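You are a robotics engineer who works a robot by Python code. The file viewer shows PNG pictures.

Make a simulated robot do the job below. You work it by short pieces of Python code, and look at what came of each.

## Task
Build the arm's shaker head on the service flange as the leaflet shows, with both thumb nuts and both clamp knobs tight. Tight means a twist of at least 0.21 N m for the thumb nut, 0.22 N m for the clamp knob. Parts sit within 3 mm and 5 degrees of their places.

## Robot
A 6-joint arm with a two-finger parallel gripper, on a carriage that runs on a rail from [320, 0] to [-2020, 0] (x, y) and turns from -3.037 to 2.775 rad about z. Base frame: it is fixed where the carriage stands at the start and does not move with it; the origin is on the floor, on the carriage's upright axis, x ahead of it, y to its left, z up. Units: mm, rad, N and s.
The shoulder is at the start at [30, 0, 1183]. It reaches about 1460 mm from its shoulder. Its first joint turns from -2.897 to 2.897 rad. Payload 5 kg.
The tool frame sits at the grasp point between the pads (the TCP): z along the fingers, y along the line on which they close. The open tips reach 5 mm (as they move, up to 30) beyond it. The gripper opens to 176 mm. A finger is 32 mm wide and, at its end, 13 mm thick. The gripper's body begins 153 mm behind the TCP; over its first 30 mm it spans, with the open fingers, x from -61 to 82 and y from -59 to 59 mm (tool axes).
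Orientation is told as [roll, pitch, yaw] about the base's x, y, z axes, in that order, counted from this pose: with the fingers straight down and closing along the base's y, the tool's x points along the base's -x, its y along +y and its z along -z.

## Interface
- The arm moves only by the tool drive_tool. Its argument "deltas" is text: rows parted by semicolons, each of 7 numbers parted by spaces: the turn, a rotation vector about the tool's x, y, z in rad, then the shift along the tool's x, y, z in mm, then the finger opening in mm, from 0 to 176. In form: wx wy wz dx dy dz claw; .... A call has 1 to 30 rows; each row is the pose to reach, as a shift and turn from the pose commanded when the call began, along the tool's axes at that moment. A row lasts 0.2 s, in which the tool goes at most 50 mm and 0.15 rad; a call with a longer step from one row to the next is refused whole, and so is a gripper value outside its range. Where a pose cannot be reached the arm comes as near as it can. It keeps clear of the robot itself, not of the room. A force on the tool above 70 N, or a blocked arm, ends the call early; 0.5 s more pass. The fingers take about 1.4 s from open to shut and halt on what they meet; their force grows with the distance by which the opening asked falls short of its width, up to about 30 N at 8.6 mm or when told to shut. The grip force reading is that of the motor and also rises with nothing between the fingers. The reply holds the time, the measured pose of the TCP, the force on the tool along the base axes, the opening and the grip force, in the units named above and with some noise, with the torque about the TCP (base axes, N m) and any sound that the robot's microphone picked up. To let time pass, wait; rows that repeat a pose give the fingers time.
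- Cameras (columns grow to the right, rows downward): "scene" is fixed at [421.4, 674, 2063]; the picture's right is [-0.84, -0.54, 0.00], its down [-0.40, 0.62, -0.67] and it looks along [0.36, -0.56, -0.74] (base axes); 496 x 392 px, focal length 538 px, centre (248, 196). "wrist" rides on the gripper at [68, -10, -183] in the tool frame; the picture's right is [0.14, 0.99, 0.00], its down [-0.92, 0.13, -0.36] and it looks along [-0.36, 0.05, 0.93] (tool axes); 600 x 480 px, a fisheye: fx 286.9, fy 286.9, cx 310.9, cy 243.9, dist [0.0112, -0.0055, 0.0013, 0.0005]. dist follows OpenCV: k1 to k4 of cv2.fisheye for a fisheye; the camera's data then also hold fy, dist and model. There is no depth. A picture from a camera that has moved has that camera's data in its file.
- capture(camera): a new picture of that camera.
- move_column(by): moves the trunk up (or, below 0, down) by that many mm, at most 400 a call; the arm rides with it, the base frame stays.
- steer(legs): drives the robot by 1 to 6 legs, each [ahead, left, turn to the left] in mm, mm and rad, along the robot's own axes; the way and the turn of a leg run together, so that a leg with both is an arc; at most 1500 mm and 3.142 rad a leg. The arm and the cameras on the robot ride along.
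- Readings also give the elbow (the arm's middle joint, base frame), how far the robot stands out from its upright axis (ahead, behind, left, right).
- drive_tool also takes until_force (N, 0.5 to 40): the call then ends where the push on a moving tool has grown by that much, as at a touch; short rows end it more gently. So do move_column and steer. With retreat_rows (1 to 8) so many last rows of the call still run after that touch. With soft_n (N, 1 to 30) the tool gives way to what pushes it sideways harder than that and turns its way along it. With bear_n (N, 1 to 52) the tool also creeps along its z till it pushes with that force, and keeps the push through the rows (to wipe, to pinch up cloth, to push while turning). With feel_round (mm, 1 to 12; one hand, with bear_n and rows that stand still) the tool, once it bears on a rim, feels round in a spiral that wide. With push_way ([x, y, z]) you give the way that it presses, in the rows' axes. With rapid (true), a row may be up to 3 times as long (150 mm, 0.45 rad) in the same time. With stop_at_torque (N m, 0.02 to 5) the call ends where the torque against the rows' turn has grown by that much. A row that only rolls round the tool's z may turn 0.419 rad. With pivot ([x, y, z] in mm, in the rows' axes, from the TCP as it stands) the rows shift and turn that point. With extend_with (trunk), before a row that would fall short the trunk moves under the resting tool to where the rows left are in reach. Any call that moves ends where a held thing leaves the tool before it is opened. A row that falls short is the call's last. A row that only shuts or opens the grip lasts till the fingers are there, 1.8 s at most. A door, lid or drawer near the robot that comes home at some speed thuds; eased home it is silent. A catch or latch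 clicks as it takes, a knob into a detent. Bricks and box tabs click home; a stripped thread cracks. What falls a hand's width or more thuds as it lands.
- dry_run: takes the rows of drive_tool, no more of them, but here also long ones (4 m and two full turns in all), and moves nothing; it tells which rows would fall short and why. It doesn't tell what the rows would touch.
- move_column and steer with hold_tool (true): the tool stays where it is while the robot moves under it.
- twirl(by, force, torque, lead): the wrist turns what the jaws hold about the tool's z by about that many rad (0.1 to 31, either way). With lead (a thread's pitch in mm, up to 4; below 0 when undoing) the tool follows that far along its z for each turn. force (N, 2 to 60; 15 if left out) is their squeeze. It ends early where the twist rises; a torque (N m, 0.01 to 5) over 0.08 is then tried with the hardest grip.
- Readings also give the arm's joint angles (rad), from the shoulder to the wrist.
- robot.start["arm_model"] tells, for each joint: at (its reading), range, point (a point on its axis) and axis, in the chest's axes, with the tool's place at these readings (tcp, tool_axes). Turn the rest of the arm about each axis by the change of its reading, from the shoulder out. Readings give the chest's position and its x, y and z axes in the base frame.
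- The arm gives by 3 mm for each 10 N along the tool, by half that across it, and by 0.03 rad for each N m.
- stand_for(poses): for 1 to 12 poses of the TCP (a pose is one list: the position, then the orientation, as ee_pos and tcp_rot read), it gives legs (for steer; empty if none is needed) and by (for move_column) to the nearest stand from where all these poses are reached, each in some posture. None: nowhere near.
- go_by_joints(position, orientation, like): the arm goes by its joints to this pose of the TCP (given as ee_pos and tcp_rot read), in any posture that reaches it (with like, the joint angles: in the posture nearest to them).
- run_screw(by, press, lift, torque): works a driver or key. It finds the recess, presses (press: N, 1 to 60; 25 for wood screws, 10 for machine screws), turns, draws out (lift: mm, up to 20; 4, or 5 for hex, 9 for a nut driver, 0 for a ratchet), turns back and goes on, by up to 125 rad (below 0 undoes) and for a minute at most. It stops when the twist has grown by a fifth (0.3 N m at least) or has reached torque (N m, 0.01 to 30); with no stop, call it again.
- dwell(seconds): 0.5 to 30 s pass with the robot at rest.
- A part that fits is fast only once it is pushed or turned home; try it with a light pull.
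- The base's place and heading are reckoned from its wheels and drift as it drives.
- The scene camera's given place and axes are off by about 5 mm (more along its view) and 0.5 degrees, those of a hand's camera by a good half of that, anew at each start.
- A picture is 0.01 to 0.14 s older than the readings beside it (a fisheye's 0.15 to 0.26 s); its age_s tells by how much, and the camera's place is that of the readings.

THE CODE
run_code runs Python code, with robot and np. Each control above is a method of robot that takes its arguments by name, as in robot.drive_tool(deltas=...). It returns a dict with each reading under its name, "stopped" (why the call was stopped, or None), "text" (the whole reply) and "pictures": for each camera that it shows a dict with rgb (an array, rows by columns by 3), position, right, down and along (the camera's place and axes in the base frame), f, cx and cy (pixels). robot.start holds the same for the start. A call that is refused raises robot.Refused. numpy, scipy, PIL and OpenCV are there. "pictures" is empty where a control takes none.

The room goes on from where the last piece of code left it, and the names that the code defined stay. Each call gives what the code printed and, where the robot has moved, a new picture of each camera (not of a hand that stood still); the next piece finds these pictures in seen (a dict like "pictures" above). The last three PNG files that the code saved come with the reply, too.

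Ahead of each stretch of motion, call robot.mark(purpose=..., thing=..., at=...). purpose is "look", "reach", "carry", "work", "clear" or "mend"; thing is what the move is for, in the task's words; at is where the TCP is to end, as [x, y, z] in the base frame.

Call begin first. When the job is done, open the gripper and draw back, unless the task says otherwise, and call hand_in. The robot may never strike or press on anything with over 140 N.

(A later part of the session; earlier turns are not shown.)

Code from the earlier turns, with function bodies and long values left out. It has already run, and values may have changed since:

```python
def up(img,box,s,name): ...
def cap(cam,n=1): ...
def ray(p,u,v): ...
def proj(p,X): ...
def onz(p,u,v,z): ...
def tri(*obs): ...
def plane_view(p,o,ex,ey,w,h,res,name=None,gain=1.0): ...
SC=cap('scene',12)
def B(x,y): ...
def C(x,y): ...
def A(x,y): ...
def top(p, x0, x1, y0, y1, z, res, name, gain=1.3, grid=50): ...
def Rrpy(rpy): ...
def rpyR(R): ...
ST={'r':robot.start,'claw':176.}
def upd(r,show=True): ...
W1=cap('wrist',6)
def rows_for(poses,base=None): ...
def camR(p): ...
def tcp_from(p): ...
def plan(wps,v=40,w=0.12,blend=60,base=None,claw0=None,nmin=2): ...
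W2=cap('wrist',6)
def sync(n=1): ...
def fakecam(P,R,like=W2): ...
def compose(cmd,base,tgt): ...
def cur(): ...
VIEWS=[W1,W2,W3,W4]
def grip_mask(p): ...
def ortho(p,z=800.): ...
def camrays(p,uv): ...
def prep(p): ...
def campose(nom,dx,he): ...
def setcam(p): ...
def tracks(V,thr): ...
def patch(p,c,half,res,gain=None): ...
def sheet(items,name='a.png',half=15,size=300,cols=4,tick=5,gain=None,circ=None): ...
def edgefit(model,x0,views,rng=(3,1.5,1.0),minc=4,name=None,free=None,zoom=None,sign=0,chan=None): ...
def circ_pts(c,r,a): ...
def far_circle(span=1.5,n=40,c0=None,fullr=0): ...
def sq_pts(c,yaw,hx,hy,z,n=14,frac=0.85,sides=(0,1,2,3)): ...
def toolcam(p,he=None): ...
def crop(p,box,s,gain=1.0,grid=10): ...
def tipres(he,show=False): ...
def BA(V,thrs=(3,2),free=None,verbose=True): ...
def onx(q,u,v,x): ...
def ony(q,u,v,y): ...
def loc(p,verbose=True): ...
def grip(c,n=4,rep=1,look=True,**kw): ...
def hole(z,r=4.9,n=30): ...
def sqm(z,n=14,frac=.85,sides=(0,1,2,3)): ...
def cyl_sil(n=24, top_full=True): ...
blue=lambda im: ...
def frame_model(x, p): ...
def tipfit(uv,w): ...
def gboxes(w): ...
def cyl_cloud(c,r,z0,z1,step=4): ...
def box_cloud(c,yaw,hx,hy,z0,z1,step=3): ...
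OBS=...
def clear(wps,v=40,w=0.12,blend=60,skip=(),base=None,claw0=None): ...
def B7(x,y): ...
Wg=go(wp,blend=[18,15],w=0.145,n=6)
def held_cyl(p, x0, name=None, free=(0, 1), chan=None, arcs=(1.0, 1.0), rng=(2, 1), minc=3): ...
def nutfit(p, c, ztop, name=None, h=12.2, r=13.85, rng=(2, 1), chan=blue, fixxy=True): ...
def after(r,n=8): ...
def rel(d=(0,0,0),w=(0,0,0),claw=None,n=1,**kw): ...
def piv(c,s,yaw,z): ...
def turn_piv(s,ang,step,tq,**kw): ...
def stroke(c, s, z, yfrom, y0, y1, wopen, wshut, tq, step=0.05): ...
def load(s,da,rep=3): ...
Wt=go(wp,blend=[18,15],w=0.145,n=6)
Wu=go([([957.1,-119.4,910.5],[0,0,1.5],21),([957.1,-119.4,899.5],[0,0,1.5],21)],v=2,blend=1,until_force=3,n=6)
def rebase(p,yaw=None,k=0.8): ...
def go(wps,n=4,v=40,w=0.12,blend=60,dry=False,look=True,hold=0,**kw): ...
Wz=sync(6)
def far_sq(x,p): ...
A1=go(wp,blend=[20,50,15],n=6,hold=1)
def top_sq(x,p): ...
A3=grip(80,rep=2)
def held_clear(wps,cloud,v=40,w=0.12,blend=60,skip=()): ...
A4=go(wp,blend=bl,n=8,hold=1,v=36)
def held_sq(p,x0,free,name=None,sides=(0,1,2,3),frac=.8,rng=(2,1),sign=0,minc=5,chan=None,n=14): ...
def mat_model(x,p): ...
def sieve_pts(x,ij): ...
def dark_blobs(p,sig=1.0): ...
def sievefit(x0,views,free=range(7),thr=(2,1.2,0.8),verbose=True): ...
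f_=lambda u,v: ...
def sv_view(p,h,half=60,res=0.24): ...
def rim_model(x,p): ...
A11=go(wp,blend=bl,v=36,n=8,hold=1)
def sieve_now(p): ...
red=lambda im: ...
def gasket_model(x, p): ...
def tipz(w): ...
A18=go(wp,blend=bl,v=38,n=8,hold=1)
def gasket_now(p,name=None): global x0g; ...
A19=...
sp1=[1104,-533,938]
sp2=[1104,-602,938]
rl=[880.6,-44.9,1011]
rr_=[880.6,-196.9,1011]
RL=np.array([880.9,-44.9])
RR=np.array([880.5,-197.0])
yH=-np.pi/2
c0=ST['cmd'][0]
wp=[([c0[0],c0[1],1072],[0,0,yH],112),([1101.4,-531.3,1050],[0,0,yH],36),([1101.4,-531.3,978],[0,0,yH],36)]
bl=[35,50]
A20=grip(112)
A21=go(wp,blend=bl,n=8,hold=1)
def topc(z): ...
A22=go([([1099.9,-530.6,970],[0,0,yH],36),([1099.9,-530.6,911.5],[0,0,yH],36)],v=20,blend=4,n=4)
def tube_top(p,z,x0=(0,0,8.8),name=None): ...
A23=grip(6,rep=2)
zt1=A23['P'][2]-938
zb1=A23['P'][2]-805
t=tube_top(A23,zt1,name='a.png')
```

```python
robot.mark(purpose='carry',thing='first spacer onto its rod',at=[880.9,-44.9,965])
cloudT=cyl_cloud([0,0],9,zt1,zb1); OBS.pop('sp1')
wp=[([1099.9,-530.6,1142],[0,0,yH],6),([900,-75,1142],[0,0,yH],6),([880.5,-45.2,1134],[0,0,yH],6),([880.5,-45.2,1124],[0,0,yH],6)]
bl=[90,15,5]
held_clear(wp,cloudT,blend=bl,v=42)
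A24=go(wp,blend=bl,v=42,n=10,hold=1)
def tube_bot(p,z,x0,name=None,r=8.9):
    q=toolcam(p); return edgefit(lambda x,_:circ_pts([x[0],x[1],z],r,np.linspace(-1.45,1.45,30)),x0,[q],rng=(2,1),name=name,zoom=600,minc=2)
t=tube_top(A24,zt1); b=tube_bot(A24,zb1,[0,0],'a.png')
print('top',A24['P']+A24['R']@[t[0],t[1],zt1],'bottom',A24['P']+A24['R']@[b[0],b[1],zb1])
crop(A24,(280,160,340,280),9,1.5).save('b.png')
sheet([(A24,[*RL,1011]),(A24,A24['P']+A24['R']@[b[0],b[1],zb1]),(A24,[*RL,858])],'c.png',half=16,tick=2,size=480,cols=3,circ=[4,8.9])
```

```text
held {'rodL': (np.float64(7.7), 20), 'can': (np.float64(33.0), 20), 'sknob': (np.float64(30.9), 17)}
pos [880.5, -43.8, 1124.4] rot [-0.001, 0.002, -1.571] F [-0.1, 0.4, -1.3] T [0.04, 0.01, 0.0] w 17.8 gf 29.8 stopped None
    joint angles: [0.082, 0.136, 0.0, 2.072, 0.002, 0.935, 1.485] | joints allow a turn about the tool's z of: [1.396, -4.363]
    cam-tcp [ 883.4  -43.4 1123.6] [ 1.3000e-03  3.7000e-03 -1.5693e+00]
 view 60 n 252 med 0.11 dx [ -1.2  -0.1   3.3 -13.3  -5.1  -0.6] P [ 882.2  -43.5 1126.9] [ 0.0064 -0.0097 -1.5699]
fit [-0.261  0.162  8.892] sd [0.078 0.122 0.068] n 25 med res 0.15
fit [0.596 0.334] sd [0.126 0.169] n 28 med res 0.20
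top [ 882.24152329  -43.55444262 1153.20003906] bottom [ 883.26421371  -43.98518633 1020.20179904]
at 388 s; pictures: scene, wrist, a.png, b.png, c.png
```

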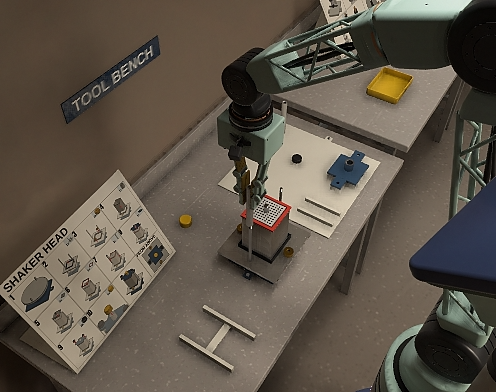

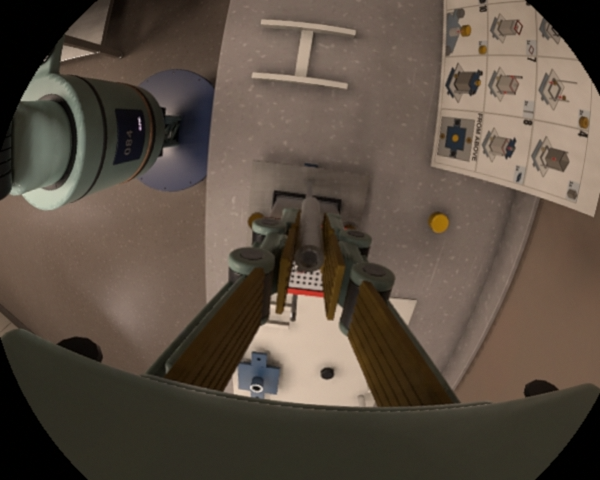

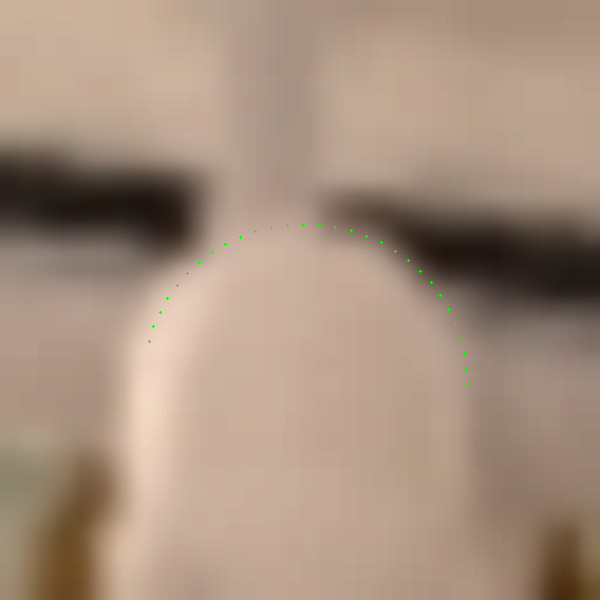

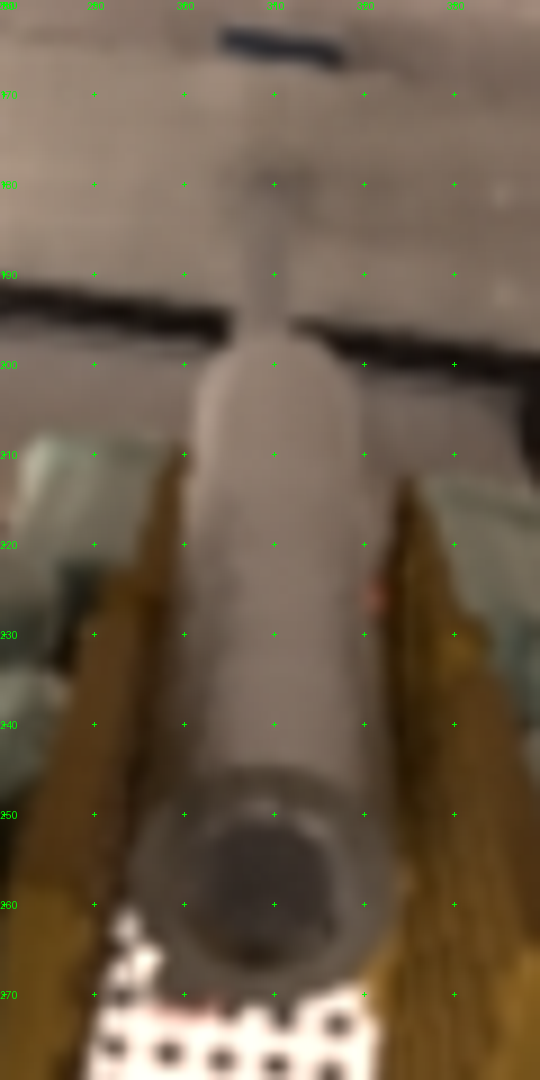

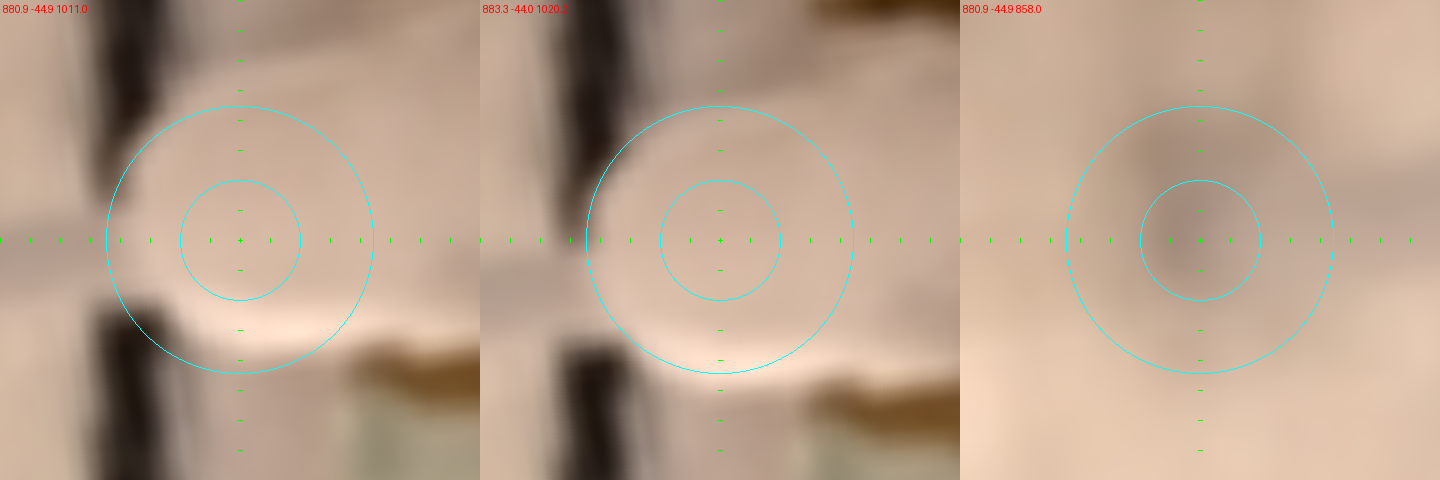

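```python
def settle(n=10):
    r=robot.dwell(seconds=0.5); upd(r); p=sync(n); p['width']=r['gripper_width']; loc(p); return p
VIEWS[:]=[p for p in VIEWS if p is not A24]
A25=settle()
t=tube_top(A25,zt1); b=tube_bot(A25,zb1,[0,0],'a.png')
print('top',A25['P']+A25['R']@[t[0],t[1],zt1],'bottom',A25['P']+A25['R']@[b[0],b[1],zb1])
b0=tube_bot(A23,zb1,[0,0]); print('vertical at pick',A23['R'].T@[0,0,-133.])
sheet([(A25,[*RL,1011]),(A25,A25['P']+A25['R']@[b[0],b[1],zb1]),(A25,[*RL,858])],'c.png',half=16,tick=2,size=480,cols=3,circ=[4,8.9])
```

```text
pos [880.6, -43.9, 1124.6] rot [0.001, 0.0, -1.571] F [0.6, -0.5, -0.4] T [0.0, -0.01, 0.01] w 17.8 gf 29.5 stopped None
    mean force: [-0.15, 0.03, -1.01] | joint angles: [0.08, 0.134, 0.0, 2.073, 0.0, 0.934, 1.487]
    cam-tcp [ 883.6  -43.5 1123.8] [ 0.0025  0.0021 -1.5691]
 view 60 n 253 med 0.11 dx [-1.2 -0.8  0.1 -1.8  0.6 -1.8] P [ 882.4  -44.3 1123.9] [ 1.9000e-03  3.0000e-04 -1.5709e+00]
fit [-0.295  0.015  8.897] sd [0.064 0.087 0.051] n 30 med res 0.13
fit [ 0.578 -0.523] sd [0.175 0.169] n 29 med res 0.21
top [ 882.36594602  -44.58402104 1150.16963137] bottom [ 882.08273396  -43.66676133 1017.16913954]
fit [ 0.527 -0.313] sd [0.117 0.116] n 26 med res 0.08
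vertical at pick [  0.53098558  -0.44235662 132.9982044 ]
at 389 s; pictures: scene, wrist, a.png, c.png
```

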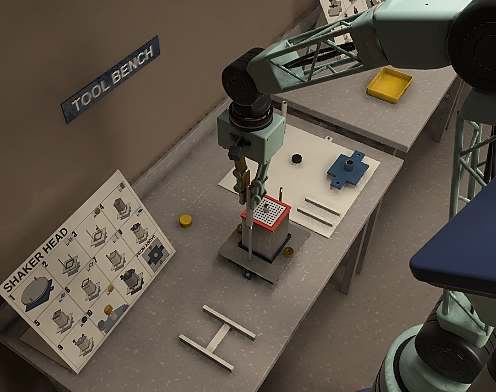

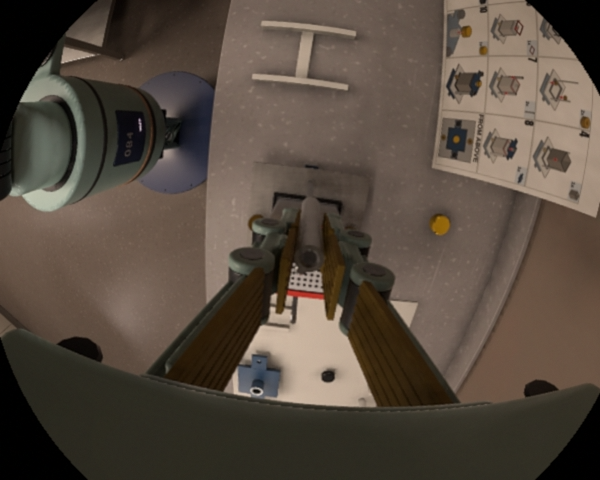

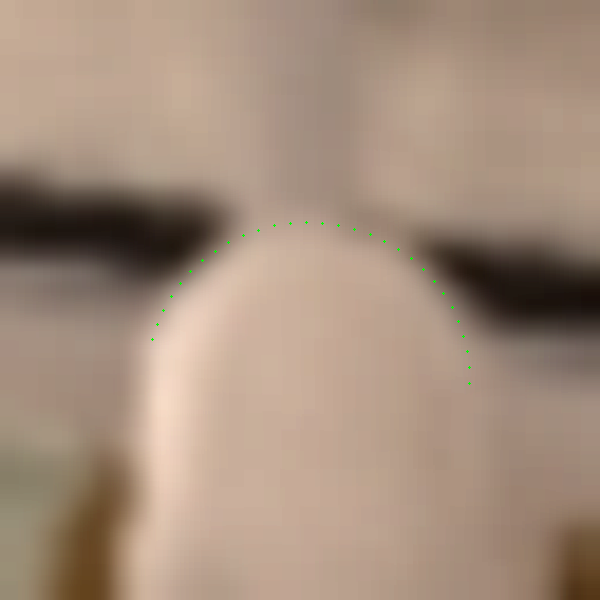

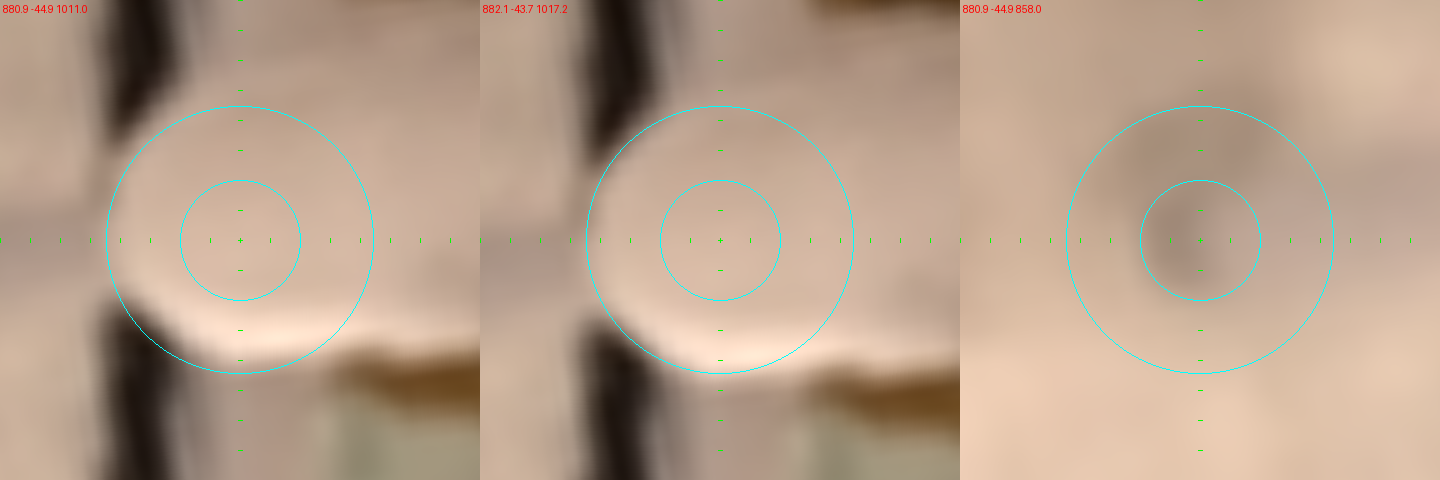

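```python
tx=[880.5-1.4,-45.2-0.95]
A26=go([([*tx,1122],[0,0,yH],6),([*tx,1106],[0,0,yH],6)],v=2.5,blend=1,until_force=3,n=4)
if not ST['r']['stopped']:
    A27=go([([*tx,961],[0,0,yH],6)],v=7,until_force=5,n=6)
    print('foot z',A27['P'][2]-zb1)
```

```text
pos [879.3, -44.8, 1106.0] rot [0.001, 0.0, -1.571] F [0.3, 0.1, 0.4] T [-0.01, 0.01, 0.03] w 17.8 gf 29.9 stopped None
    joint angles: [0.082, 0.148, 0.0, 2.1, 0.0, 0.895, 1.487] | joints allow a turn about the tool's z of: [1.396, -4.363]
    cam-tcp [ 881.1  -45.4 1106. ] [ 6.0000e-04 -4.0000e-04 -1.5701e+00]
 view 61 n 250 med 0.11 dx [-0.5  0.8  1.1  0.1 -0.5 -0.7] P [ 880.6  -44.6 1107.1] [ 1.1000e-03 -3.0000e-04 -1.5708e+00]
pos [879.7, -45.6, 963.4] rot [0.001, 0.0, -1.571] F [1.4, -0.4, 0.5] T [-0.01, -0.04, -0.01] w 17.8 gf 29.9 stopped stopped in row 24: the force on the tool changed by as much as was asked; the commanded pose now lies on the row's line, as far along as the tool got
    joint angles: [0.082, 0.311, 0.0, 2.257, 0.0, 0.574, 1.485] | joints allow a turn about the tool's z of: [1.396, -4.363]
    cam-tcp [880.1 -46.3 963.6] [ 6.0000e-04  1.0000e-03 -1.5719e+00]
    cmd now [879.1 -46.2 963.4]
 view 62 n 239 med 0.11 dx [ 0.3  1.3 -0.1 -1.6 -1.7  1. ] P [880.5 -45.1 963.5] [ 2.3000e-03 -6.0000e-04 -1.5709e+00]
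foot z 856.8311762729752
at 398 s; pictures: scene, wrist
```

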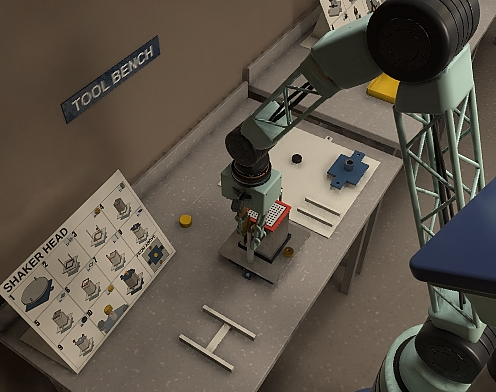

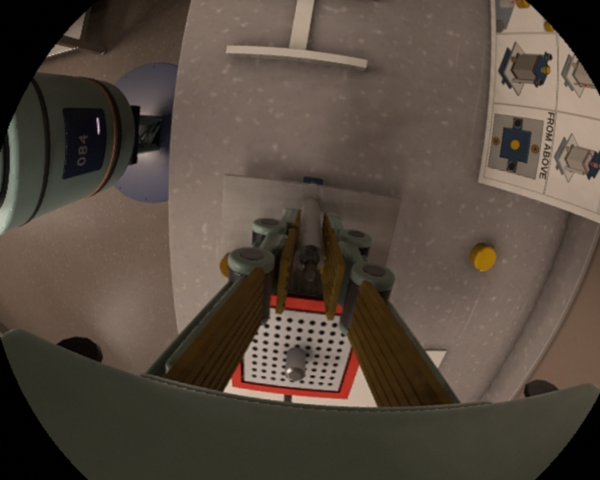

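```python
OBS['spL']=cyl_cloud(RL,9,858,991)
c0=ST['cmd'][0]
wp=[([c0[0],c0[1],1075],[0,0,yH],36),([1099.6,-600.7,1040],[0,0,yH],36),([1099.6,-600.7,975],[0,0,yH],36)]
bl=[35,45]
OBS['sp2']=cyl_cloud([1099.8,-601],9,805,938)
clear(wp,blend=bl,claw0=36,v=44)
robot.mark(purpose='clear',thing='first spacer',at=[c0[0],c0[1],1075])
grip(36,look=False)
robot.mark(purpose='reach',thing='second spacer tube',at=[1099.8,-601,912])
A28=go(wp,blend=bl,v=44,n=6,hold=1)
t=tube_top(A28,A28['P'][2]-938,name='a.png'); c=A28['P']+A28['R']@[t[0],t[1],A28['P'][2]-938]; print(c, A28['P']-ST['cmd'][0])
```

```text
20 rows {'rodR': (np.float64(30.6), 'row', 6, 'box', 3), 'rodL': (np.float64(12.5), 'row', 0, 'box', 0), 'sp2': (np.float64(11.4), 'row', 19, 'box', 0), 'can': (np.float64(7.3), 'row', 0, 'box', 4), 'sknob': (np.float64(27.2), 'row', 5, 'box', 3), 'spL': (np.float64(7.2), 'row', 0, 'box', 0)}
pos [879.6, -45.6, 963.3] rot [0.001, 0.0, -1.571] F [-0.4, 0.3, 1.2] T [0.05, -0.01, 0.01] w 35.9 gf 0.0 stopped None
    mean force: [0.17, 0.17, 0.32] | joint angles: [0.082, 0.311, 0.0, 2.257, 0.0, 0.572, 1.485] | joints allow a turn about the tool's z of: [1.396, -4.363]
pos [1097.6, -600.7, 977.6] rot [0.001, 0.0, -1.571] F [1.1, 0.4, -0.6] T [-0.03, 0.0, 0.02] w 35.9 gf 0.0 stopped None
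    joint angles: [0.672, 0.843, 0.0, 1.148, 0.0, 1.15, 0.897] | joints allow a turn about the tool's z of: [2.094, -3.84]
    cam-tcp [1100.2 -601.9  978.9] [ 1.1000e-03  7.0000e-04 -1.5702e+00]
 view 63 n 87 med 0.10 dx [-1.6  0.8 -1.5  2.7  0.6  0.8] P [1098.6 -601.   977.3] [ 5.0000e-04  3.4000e-03 -1.5695e+00]
fit [-0.025  1.281  8.881] sd [0.069 0.127 0.062] n 36 med res 0.11
[1099.9036788  -600.92775519  938.00076972] [-0.99632852 -0.33855183  2.32867364]
at 403 s; pictures: scene, wrist, a.png
```

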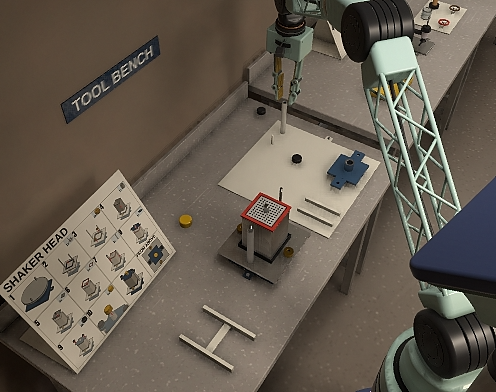

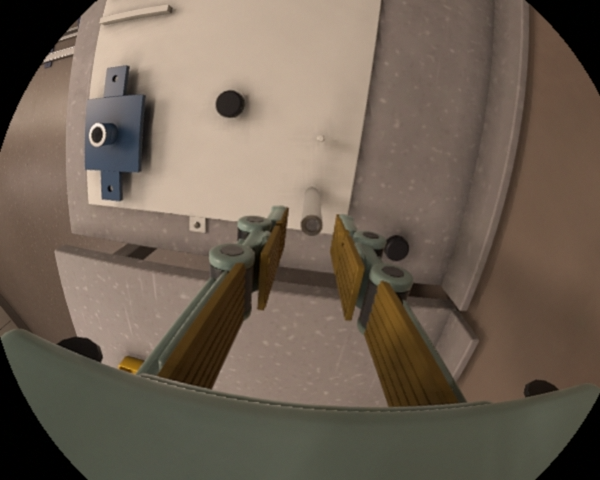

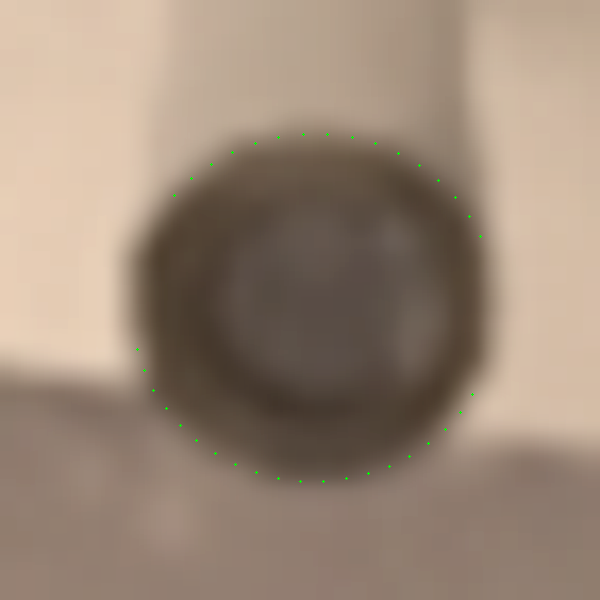

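```python
A29=go([([1100.8,-600.6,968],[0,0,yH],36),([1100.8,-600.6,909.5],[0,0,yH],36)],v=20,blend=4,n=4)
t=tube_top(A29,A29['P'][2]-938)
assert np.abs(t[:2]).max()<3
A30=grip(6,rep=2); loc(A30); zt2=A30['P'][2]-938; zb2=A30['P'][2]-805
t0=tube_top(A30,zt2); b0=tube_bot(A30,zb2,[0,0]); vert=A30['R'].T@[0,0,-133.]; print('vertical',t0[:2]+vert[:2])
assert 16<ST['r']['gripper_width']<19
robot.mark(purpose='carry',thing='second spacer onto its rod',at=[880.5,-197,964])
OBS.pop('sp2')
wp=[([1100.8,-600.6,1142],[0,0,yH],6),([893,-222,1142],[0,0,yH],6),([879.1,-198.2,1134],[0,0,yH],6),([879.1,-198.2,1123.5],[0,0,yH],6)]
bl=[90,15,5]
A31=go(wp,blend=bl,v=42,n=1,look=False)
A31=settle()
t=tube_top(A31,zt2); b=tube_bot(A31,zb2,[0,0],'a.png')
bb=(b+b0+t0[:2]+vert[:2])/3
print('top',A31['P']+A31['R']@[t[0],t[1],zt2],'bottom',A31['P']+A31['R']@[b[0],b[1],zb2],A31['P']+A31['R']@[bb[0],bb[1],zb2])
```

```text
pos [1100.5, -599.3, 910.2] rot [0.001, 0.0, -1.571] F [-1.4, -0.4, -0.9] T [-0.02, -0.03, 0.02] w 35.9 gf 0.2 stopped None
    joint angles: [0.67, 0.89, 0.0, 1.197, 0.0, 1.054, 0.899] | joints allow a turn about the tool's z of: [2.094, -3.84]
    cam-tcp [1102.1 -600.9  909.8] [ 1.5000e-03 -1.5000e-03 -1.5685e+00]
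 view 64 n 77 med 0.11 dx [-1.9  0.3  0.6  1.4 -1.3 -1.3] P [1100.3 -600.6  910.4] [ 2.8000e-03 -1.0000e-04 -1.5698e+00]
fit [-0.462 -0.383  8.923] sd [0.058 0.071 0.046] n 33 med res 0.09
pos [1100.4, -599.4, 910.2] rot [0.001, 0.0, -1.571] F [0.6, 0.6, 0.4] T [-0.04, -0.02, -0.05] w 18.0 gf 29.7 stopped None
    mean force: [0.01, 0.14, -0.2] | joint angles: [0.67, 0.89, 0.0, 1.199, 0.0, 1.052, 0.899] | joints allow a turn about the tool's z of: [2.094, -3.84]
    cam-tcp [1102.  -601.   909.8] [ 0.0021 -0.0017 -1.5685]
 view 65 n 87 med 0.10 dx [-1.7  0.4 -0.3  1.2 -1.2 -0.9] P [1100.4 -600.5  909.5] [ 3.3000e-03 -5.0000e-04 -1.5695e+00]
fit [-0.457  0.543  8.922] sd [0.063 0.083 0.055] n 31 med res 0.06
fit [-0.115 -1.097] sd [0.102 0.134] n 28 med res 0.08
vertical [-0.38808721  0.1036506 ]
pos [878.5, -195.7, 1123.3] rot [-0.001, 0.002, -1.571] F [0.7, -0.1, -0.6] T [0.03, 0.04, 0.01] w 18.0 gf 30.0 stopped None
    joint angles: [0.351, 0.182, 0.0, 2.014, 0.002, 0.949, 1.216] | joints allow a turn about the tool's z of: [1.745, -4.189]
    cam-tcp [ 880.9 -195.9 1122. ] [-0.0027  0.003  -1.571 ]
pos [878.5, -195.7, 1123.7] rot [0.001, 0.0, -1.571] F [0.1, -0.3, -1.4] T [0.05, -0.01, -0.04] w 18.0 gf 29.2 stopped None
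    mean force: [0.28, 0.28, -0.27] | joint angles: [0.349, 0.18, 0.0, 2.016, 0.0, 0.946, 1.218]
    cam-tcp [ 880.6 -195.1 1122.6] [-1.0000e-04  2.1000e-03 -1.5699e+00]
 view 66 n 250 med 0.11 dx [-0.1 -0.2 -0.3 -2.3 -2.  -0.6] P [ 880.5 -195.3 1122.3] [ 2.0000e-03 -2.0000e-04 -1.5705e+00]
fit [-0.254  0.44   8.856] sd [0.057 0.089 0.048] n 34 med res 0.13
fit [-0.344 -0.908] sd [0.156 0.13 ] n 24 med res 0.11
top [ 880.88427998 -195.56140898 1150.73062837] bottom [ 879.79639491 -195.67200098 1017.72826763] [ 880.07062804 -195.61028876 1017.72879339]
at 410 s; pictures: scene, wrist, a.png
```

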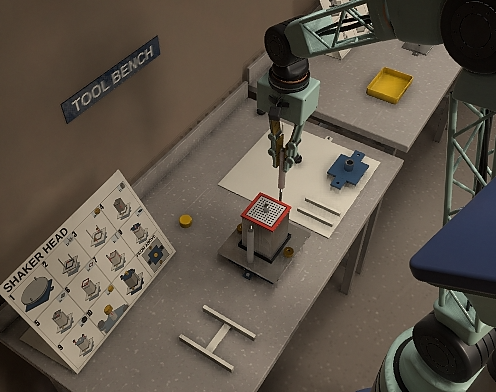

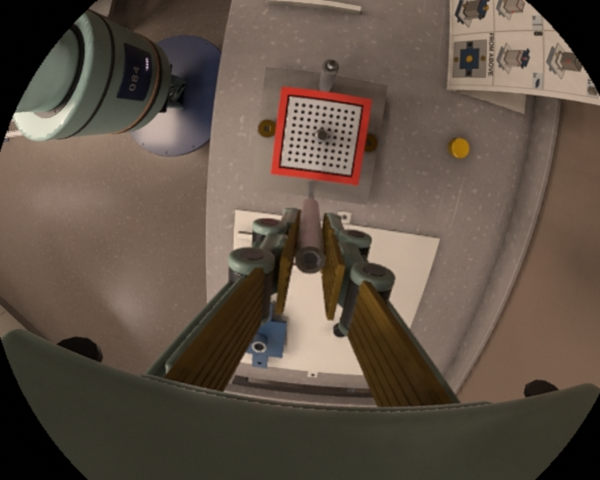

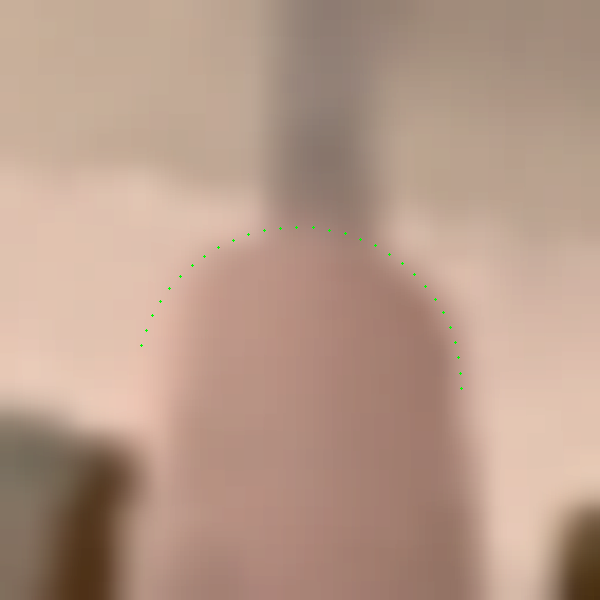

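```python
tx=[879.2,-199.6]
A32=go([([*tx,1121.5],[0,0,yH],6),([*tx,1105],[0,0,yH],6)],v=2.5,blend=1,until_force=3,n=4)
if not ST['r']['stopped']:
    A33=go([([*tx,959],[0,0,yH],6)],v=7,until_force=5,n=6)
    print('foot z',A33['P'][2]-zb2)
sheet([(p,[822,-542,828],105) for p in (W1,A1,A3,A28)],'a.png',size=750,cols=2,tick=10)
```

```text
pos [879.3, -198.7, 1106.7] rot [0.003, 0.003, -1.573] F [1.5, 0.9, 0.4] T [0.12, -0.07, 0.0] w 18.0 gf 29.1 stopped None
    joint angles: [0.358, 0.194, 0.0, 2.039, 0.007, 0.908, 1.206] | joints allow a turn about the tool's z of: [1.745, -4.189]
    cam-tcp [ 880.3 -199.7 1104.9] [ 0.0047  0.0044 -1.5716]
 view 67 n 235 med 0.12 dx [-0.2  0.9  0.9 -3.2  1.6  1.7] P [ 880.1 -198.8 1105.8] [ 3.2000e-03  1.1000e-03 -1.5699e+00]
pos [879.7, -198.0, 1027.8] rot [0.002, 0.003, -1.573] F [2.1, 4.4, -0.2] T [0.06, -0.02, -0.04] w 18.0 gf 29.9 stopped stopped in row 14: the force on the tool changed by as much as was asked; the commanded pose now lies on the row's line, as far along as the tool got
    joint angles: [0.356, 0.272, 0.0, 2.126, 0.005, 0.744, 1.21] | joints allow a turn about the tool's z of: [1.745, -4.189]
    cam-tcp [ 882.  -198.9 1028.3] [ 0.0022  0.0024 -1.5687]
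    cmd now [ 879.2 -199.6 1028.1]
 view 68 n 212 med 0.11 dx [-1.1  0.8 -0.6 -0.4 -0.4 -1.5] P [ 881.  -198.1 1027.6] [ 0.0026  0.002  -1.5702]
foot z 923.0903992995658
at 417 s; pictures: scene, wrist, a.png
```

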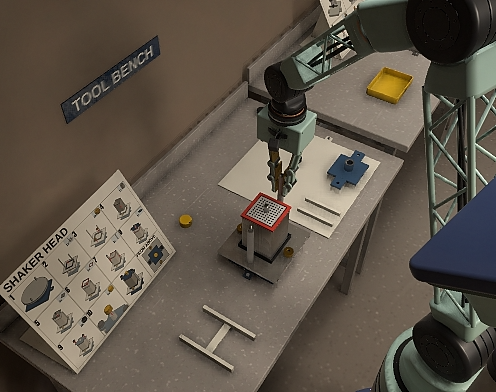

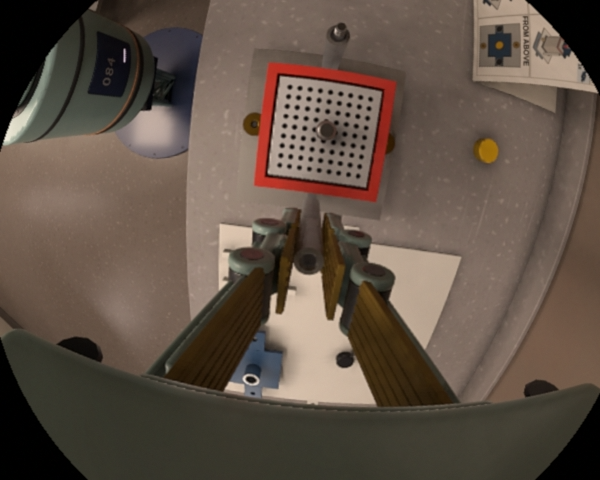

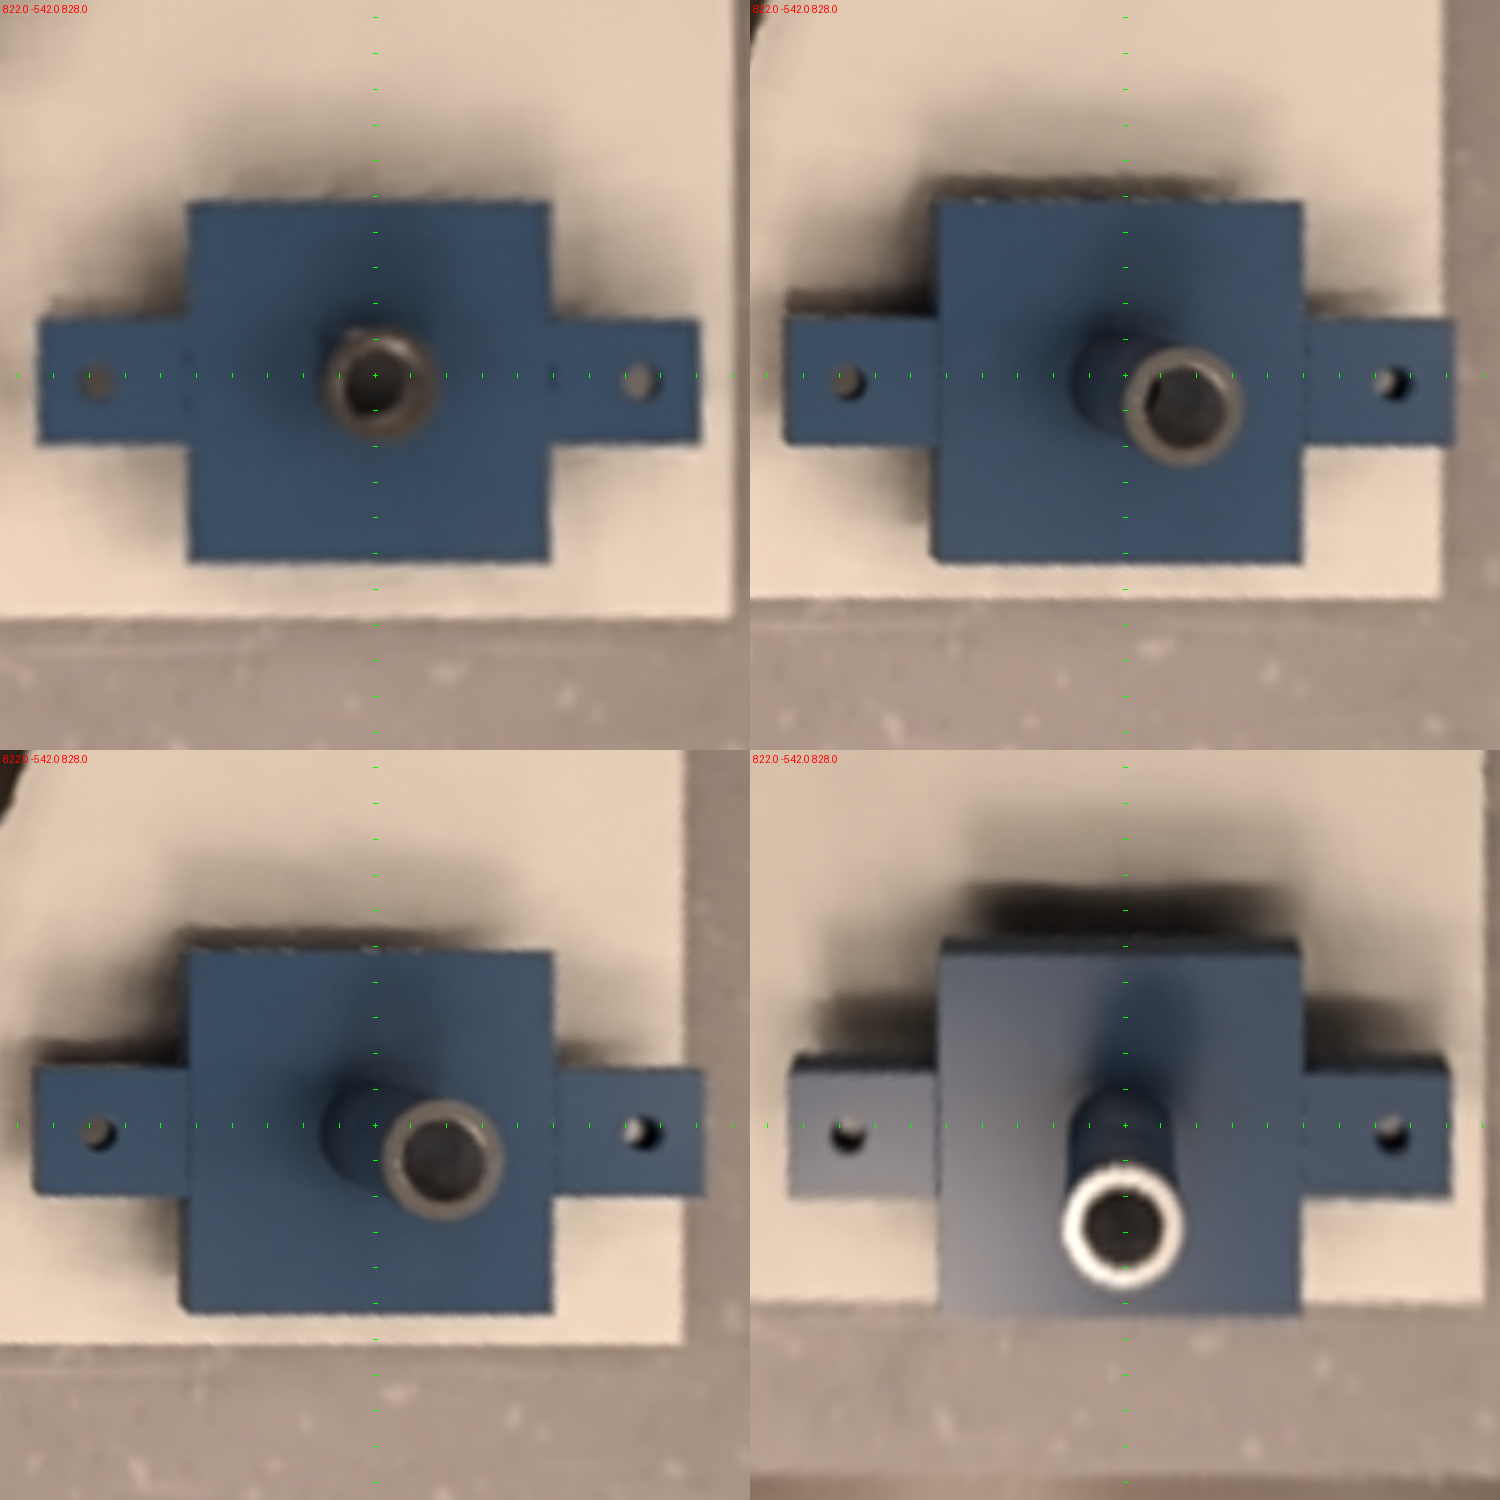

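```python
tx=[879.2,-198.2]
A33=go([([*tx,1027.5],[0,0,yH],6),([*tx,959],[0,0,yH],6)],v=6,blend=0.5,until_force=8,n=6)
print('foot z',A33['P'][2]-zb2)
def lid_model(x,p):
    # cx,cy,yaw,z,half,ear half width,ear end ; top outline
    c,s_=np.cos(x[2]),np.sin(x[2]); e1=np.array([c,s_,0]); e2=np.array([-s_,c,0]); o=np.array([x[0],x[1],x[3]]); h,w,L=x[4:7]
    cam=p['position']-np.array([*LID0[:2],0]); cl=np.array([cam@e1,cam@e2])
    segs=[]
    for sx in (1,-1):
        segs.append(((sx*h,-h+5),(sx*h,h-5),(sx,0),50.5,14))
        for sy in (1,-1):
            segs.append(((sx*w,sy*(h+5)),(sx*w,sy*(L-4)),(sx,0),17.5,6)); segs.append(((sx*(w+5),sy*h),(sx*(h-4),sy*h),(0,sy),50.5,5))
    for sy in (1,-1): segs.append(((-w+4,sy*L),(w-4,sy*L),(0,sy),92.5,6))
    Xs=[];X2=[]
    for a,b,nrm,dist,n in segs:
        a=np.array(a);b=np.array(b); t=np.linspace(0,1,n)[:,None]; P=a+(b-a)*t; d=(b-a)/np.linalg.norm(b-a)
        dz=-x[7] if cl@nrm>dist else 0
        X=o+P[:,:1]*e1+P[:,1:]*e2+[0,0,dz]; Xs.append(X); X2.append(X+.5*(d[0]*e1+d[1]*e2))
    return np.vstack(Xs),np.vstack(X2)
LID0=[820,-540.5]
LD=edgefit(lid_model,[820,-540.5,0,828,50.7,17.6,92.5,4],[W1,A1,A3,A28,A21],rng=(2,1),chan=lambda im:im[...,2]/(im[...,0]+5)*100,minc=8,name='a.png')
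NK=edgefit(lambda x,p:circ_pts(x[:3],x[3],np.linspace(0,2*np.pi,36,endpoint=False)),[820,-540.5,856,15],[W1,A1,A3,A28,A21],rng=(2.5,1.2),chan=lambda im:im[...,0],minc=8,name='b.png')
```

```text
pos [879.2, -197.2, 960.8] rot [0.003, 0.001, -1.571] F [3.4, 1.9, 1.1] T [0.02, -0.07, 0.01] w 18.0 gf 29.7 stopped stopped in row 15: the force on the tool changed by as much as was asked; the commanded pose now lies on the row's line, as far along as the tool got
    joint angles: [0.354, 0.351, 0.0, 2.19, 0.003, 0.599, 1.211] | joints allow a turn about the tool's z of: [1.745, -4.189]
    cam-tcp [ 880.8 -198.6  962.4] [ 4.9000e-03  4.0000e-04 -1.5709e+00]
    cmd now [ 879.2 -198.2  961.3]
 view 69 n 186 med 0.10 dx [-0.7  1.8 -1.1 -1.9  1.2  0.4] P [ 880.1 -196.9  961.3] [ 3.6000e-03 -1.5000e-03 -1.5705e+00]
foot z 856.8200640421873
fit [ 8.20431e+02 -5.39919e+02 -1.00000e-03  8.29169e+02  4.93270e+01
  1.64040e+01  9.12610e+01  4.38700e+00] sd [0.07  0.091 0.001 0.216 0.079 0.09  0.112 0.309] n 351 med res 0.18
fit [ 820.189 -540.262  857.351   15.097] sd [0.083 0.093 0.148 0.044] n 153 med res 0.11
at 420 s; pictures: scene, wrist, a.png, b.png
```

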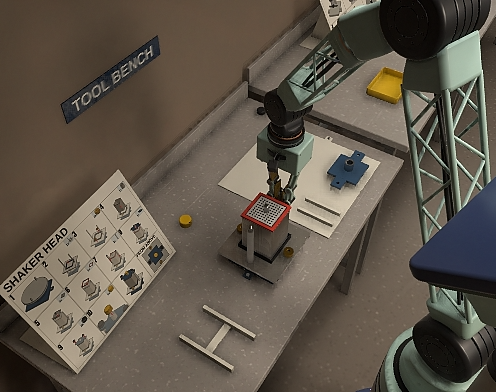

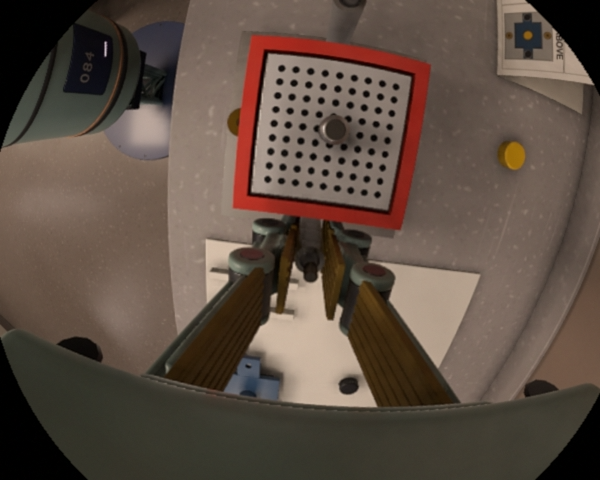

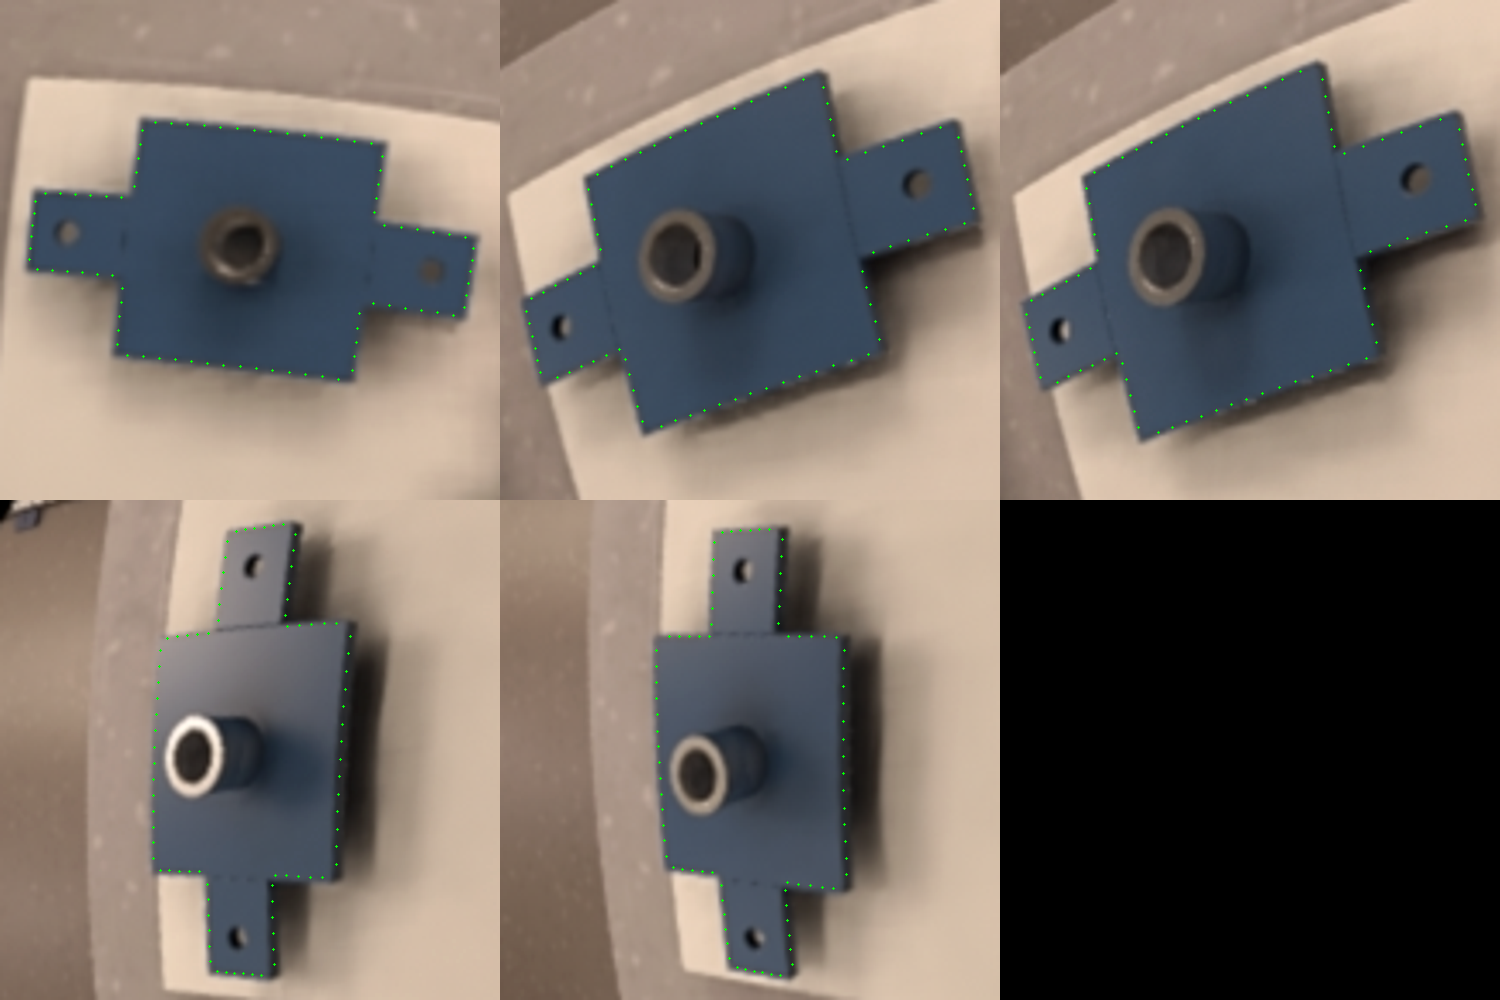

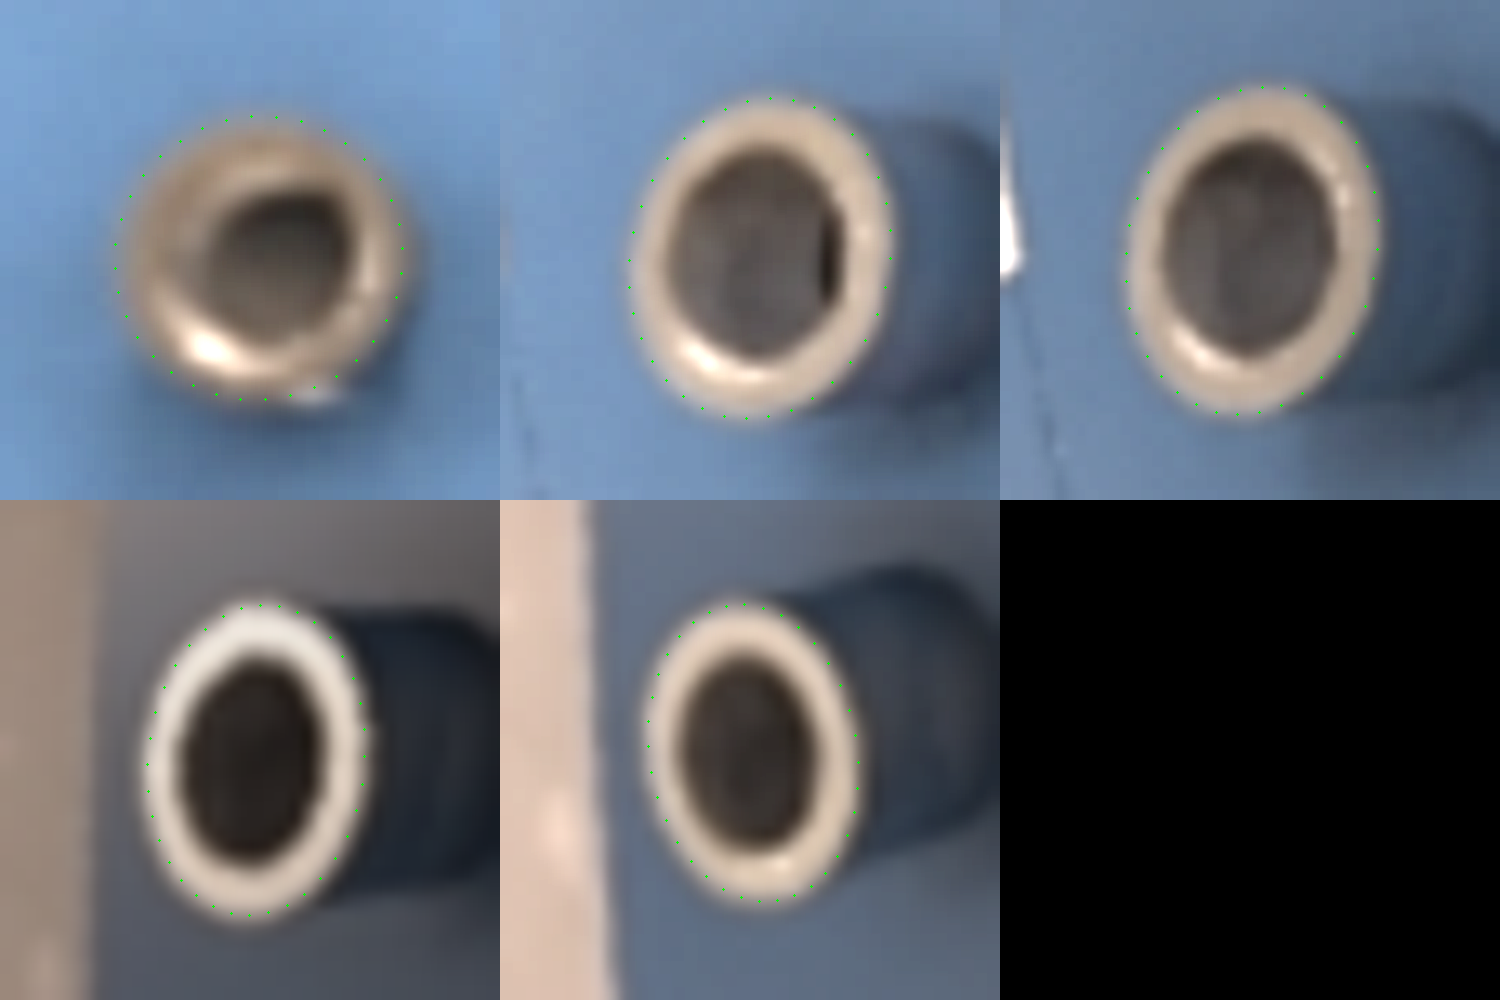

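```python
OBS['spR']=cyl_cloud(RR,9,858,991); OBS['lid']=cyl_cloud([820.2,-540.2],15,828,857.5)
c0=ST['cmd'][0]
wp=[([c0[0],c0[1],1070],[0,0,yH],36),([819.6,-541.2,1020],[0,0,yH],50),([819.6,-541.2,897],[0,0,yH],50)]
bl=[30,70]
clear(wp,blend=bl,claw0=36,v=42)
robot.mark(purpose='clear',thing='second spacer',at=[c0[0],c0[1],1070])
grip(36,look=False)
robot.mark(purpose='reach',thing='lid, by its neck',at=[820.2,-540.2,861])
A34=go(wp,blend=bl,v=42,n=6,hold=1)
neck=lambda x,p:circ_pts(x[:3],x[3],np.linspace(0,2*np.pi,36,endpoint=False))
nk=edgefit(neck,NK,[A34],rng=(2.5,1.2),chan=lambda im:im[...,0],minc=6,name='b.png',free=[0,1,3]); print(A34['P']-ST['cmd'][0])
```

```text
16 rows {'rodR': (np.float64(12.1), 'row', 3, 'box', 0), 'lid': (np.float64(13.4), 'row', 15, 'box', 0), 'can': (np.float64(7.3), 'row', 0, 'box', 1), 'sknob': (np.float64(51.4), 'row', 0, 'box', 1), 'lidplate': (np.float64(40.3), 'row', 15, 'box', 0), 'spR': (np.float64(7.7), 'row', 0, 'box', 0)}
pos [879.0, -197.3, 960.7] rot [0.002, 0.001, -1.573] F [-0.4, -0.5, 0.7] T [0.0, 0.01, 0.0] w 36.0 gf 0.1 stopped None
    mean force: [0.62, -0.09, 0.12] | joint angles: [0.354, 0.351, 0.0, 2.19, 0.003, 0.599, 1.211] | joints allow a turn about the tool's z of: [1.745, -4.189]
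pos [819.4, -539.8, 897.5] rot [-0.003, -0.001, -1.57] F [-0.1, 0.1, 0.3] T [0.01, 0.0, -0.02] w 49.9 gf 0.1 stopped None
    joint angles: [0.848, 0.59, 0.0, 1.901, -0.005, 0.651, 0.723] | joints allow a turn about the tool's z of: [2.269, -3.665]
    cam-tcp [ 822.1 -541.1  897.4] [-4.5000e-03  2.0000e-04 -1.5686e+00]
 view 70 n 46 med 0.09 dx [-2.5  0.8  0.2 -0.1 -0.9  0.3] P [ 819.6 -540.3  897.6] [-3.6000e-03  1.0000e-04 -1.5683e+00]
fit [ 820.47  -540.411  857.351   15.013] sd [0.191 0.15  0.146] n 19 med res 0.12
[0.00549589 0.86326198 0.61680603]
at 425 s; pictures: scene, wrist, b.png
```

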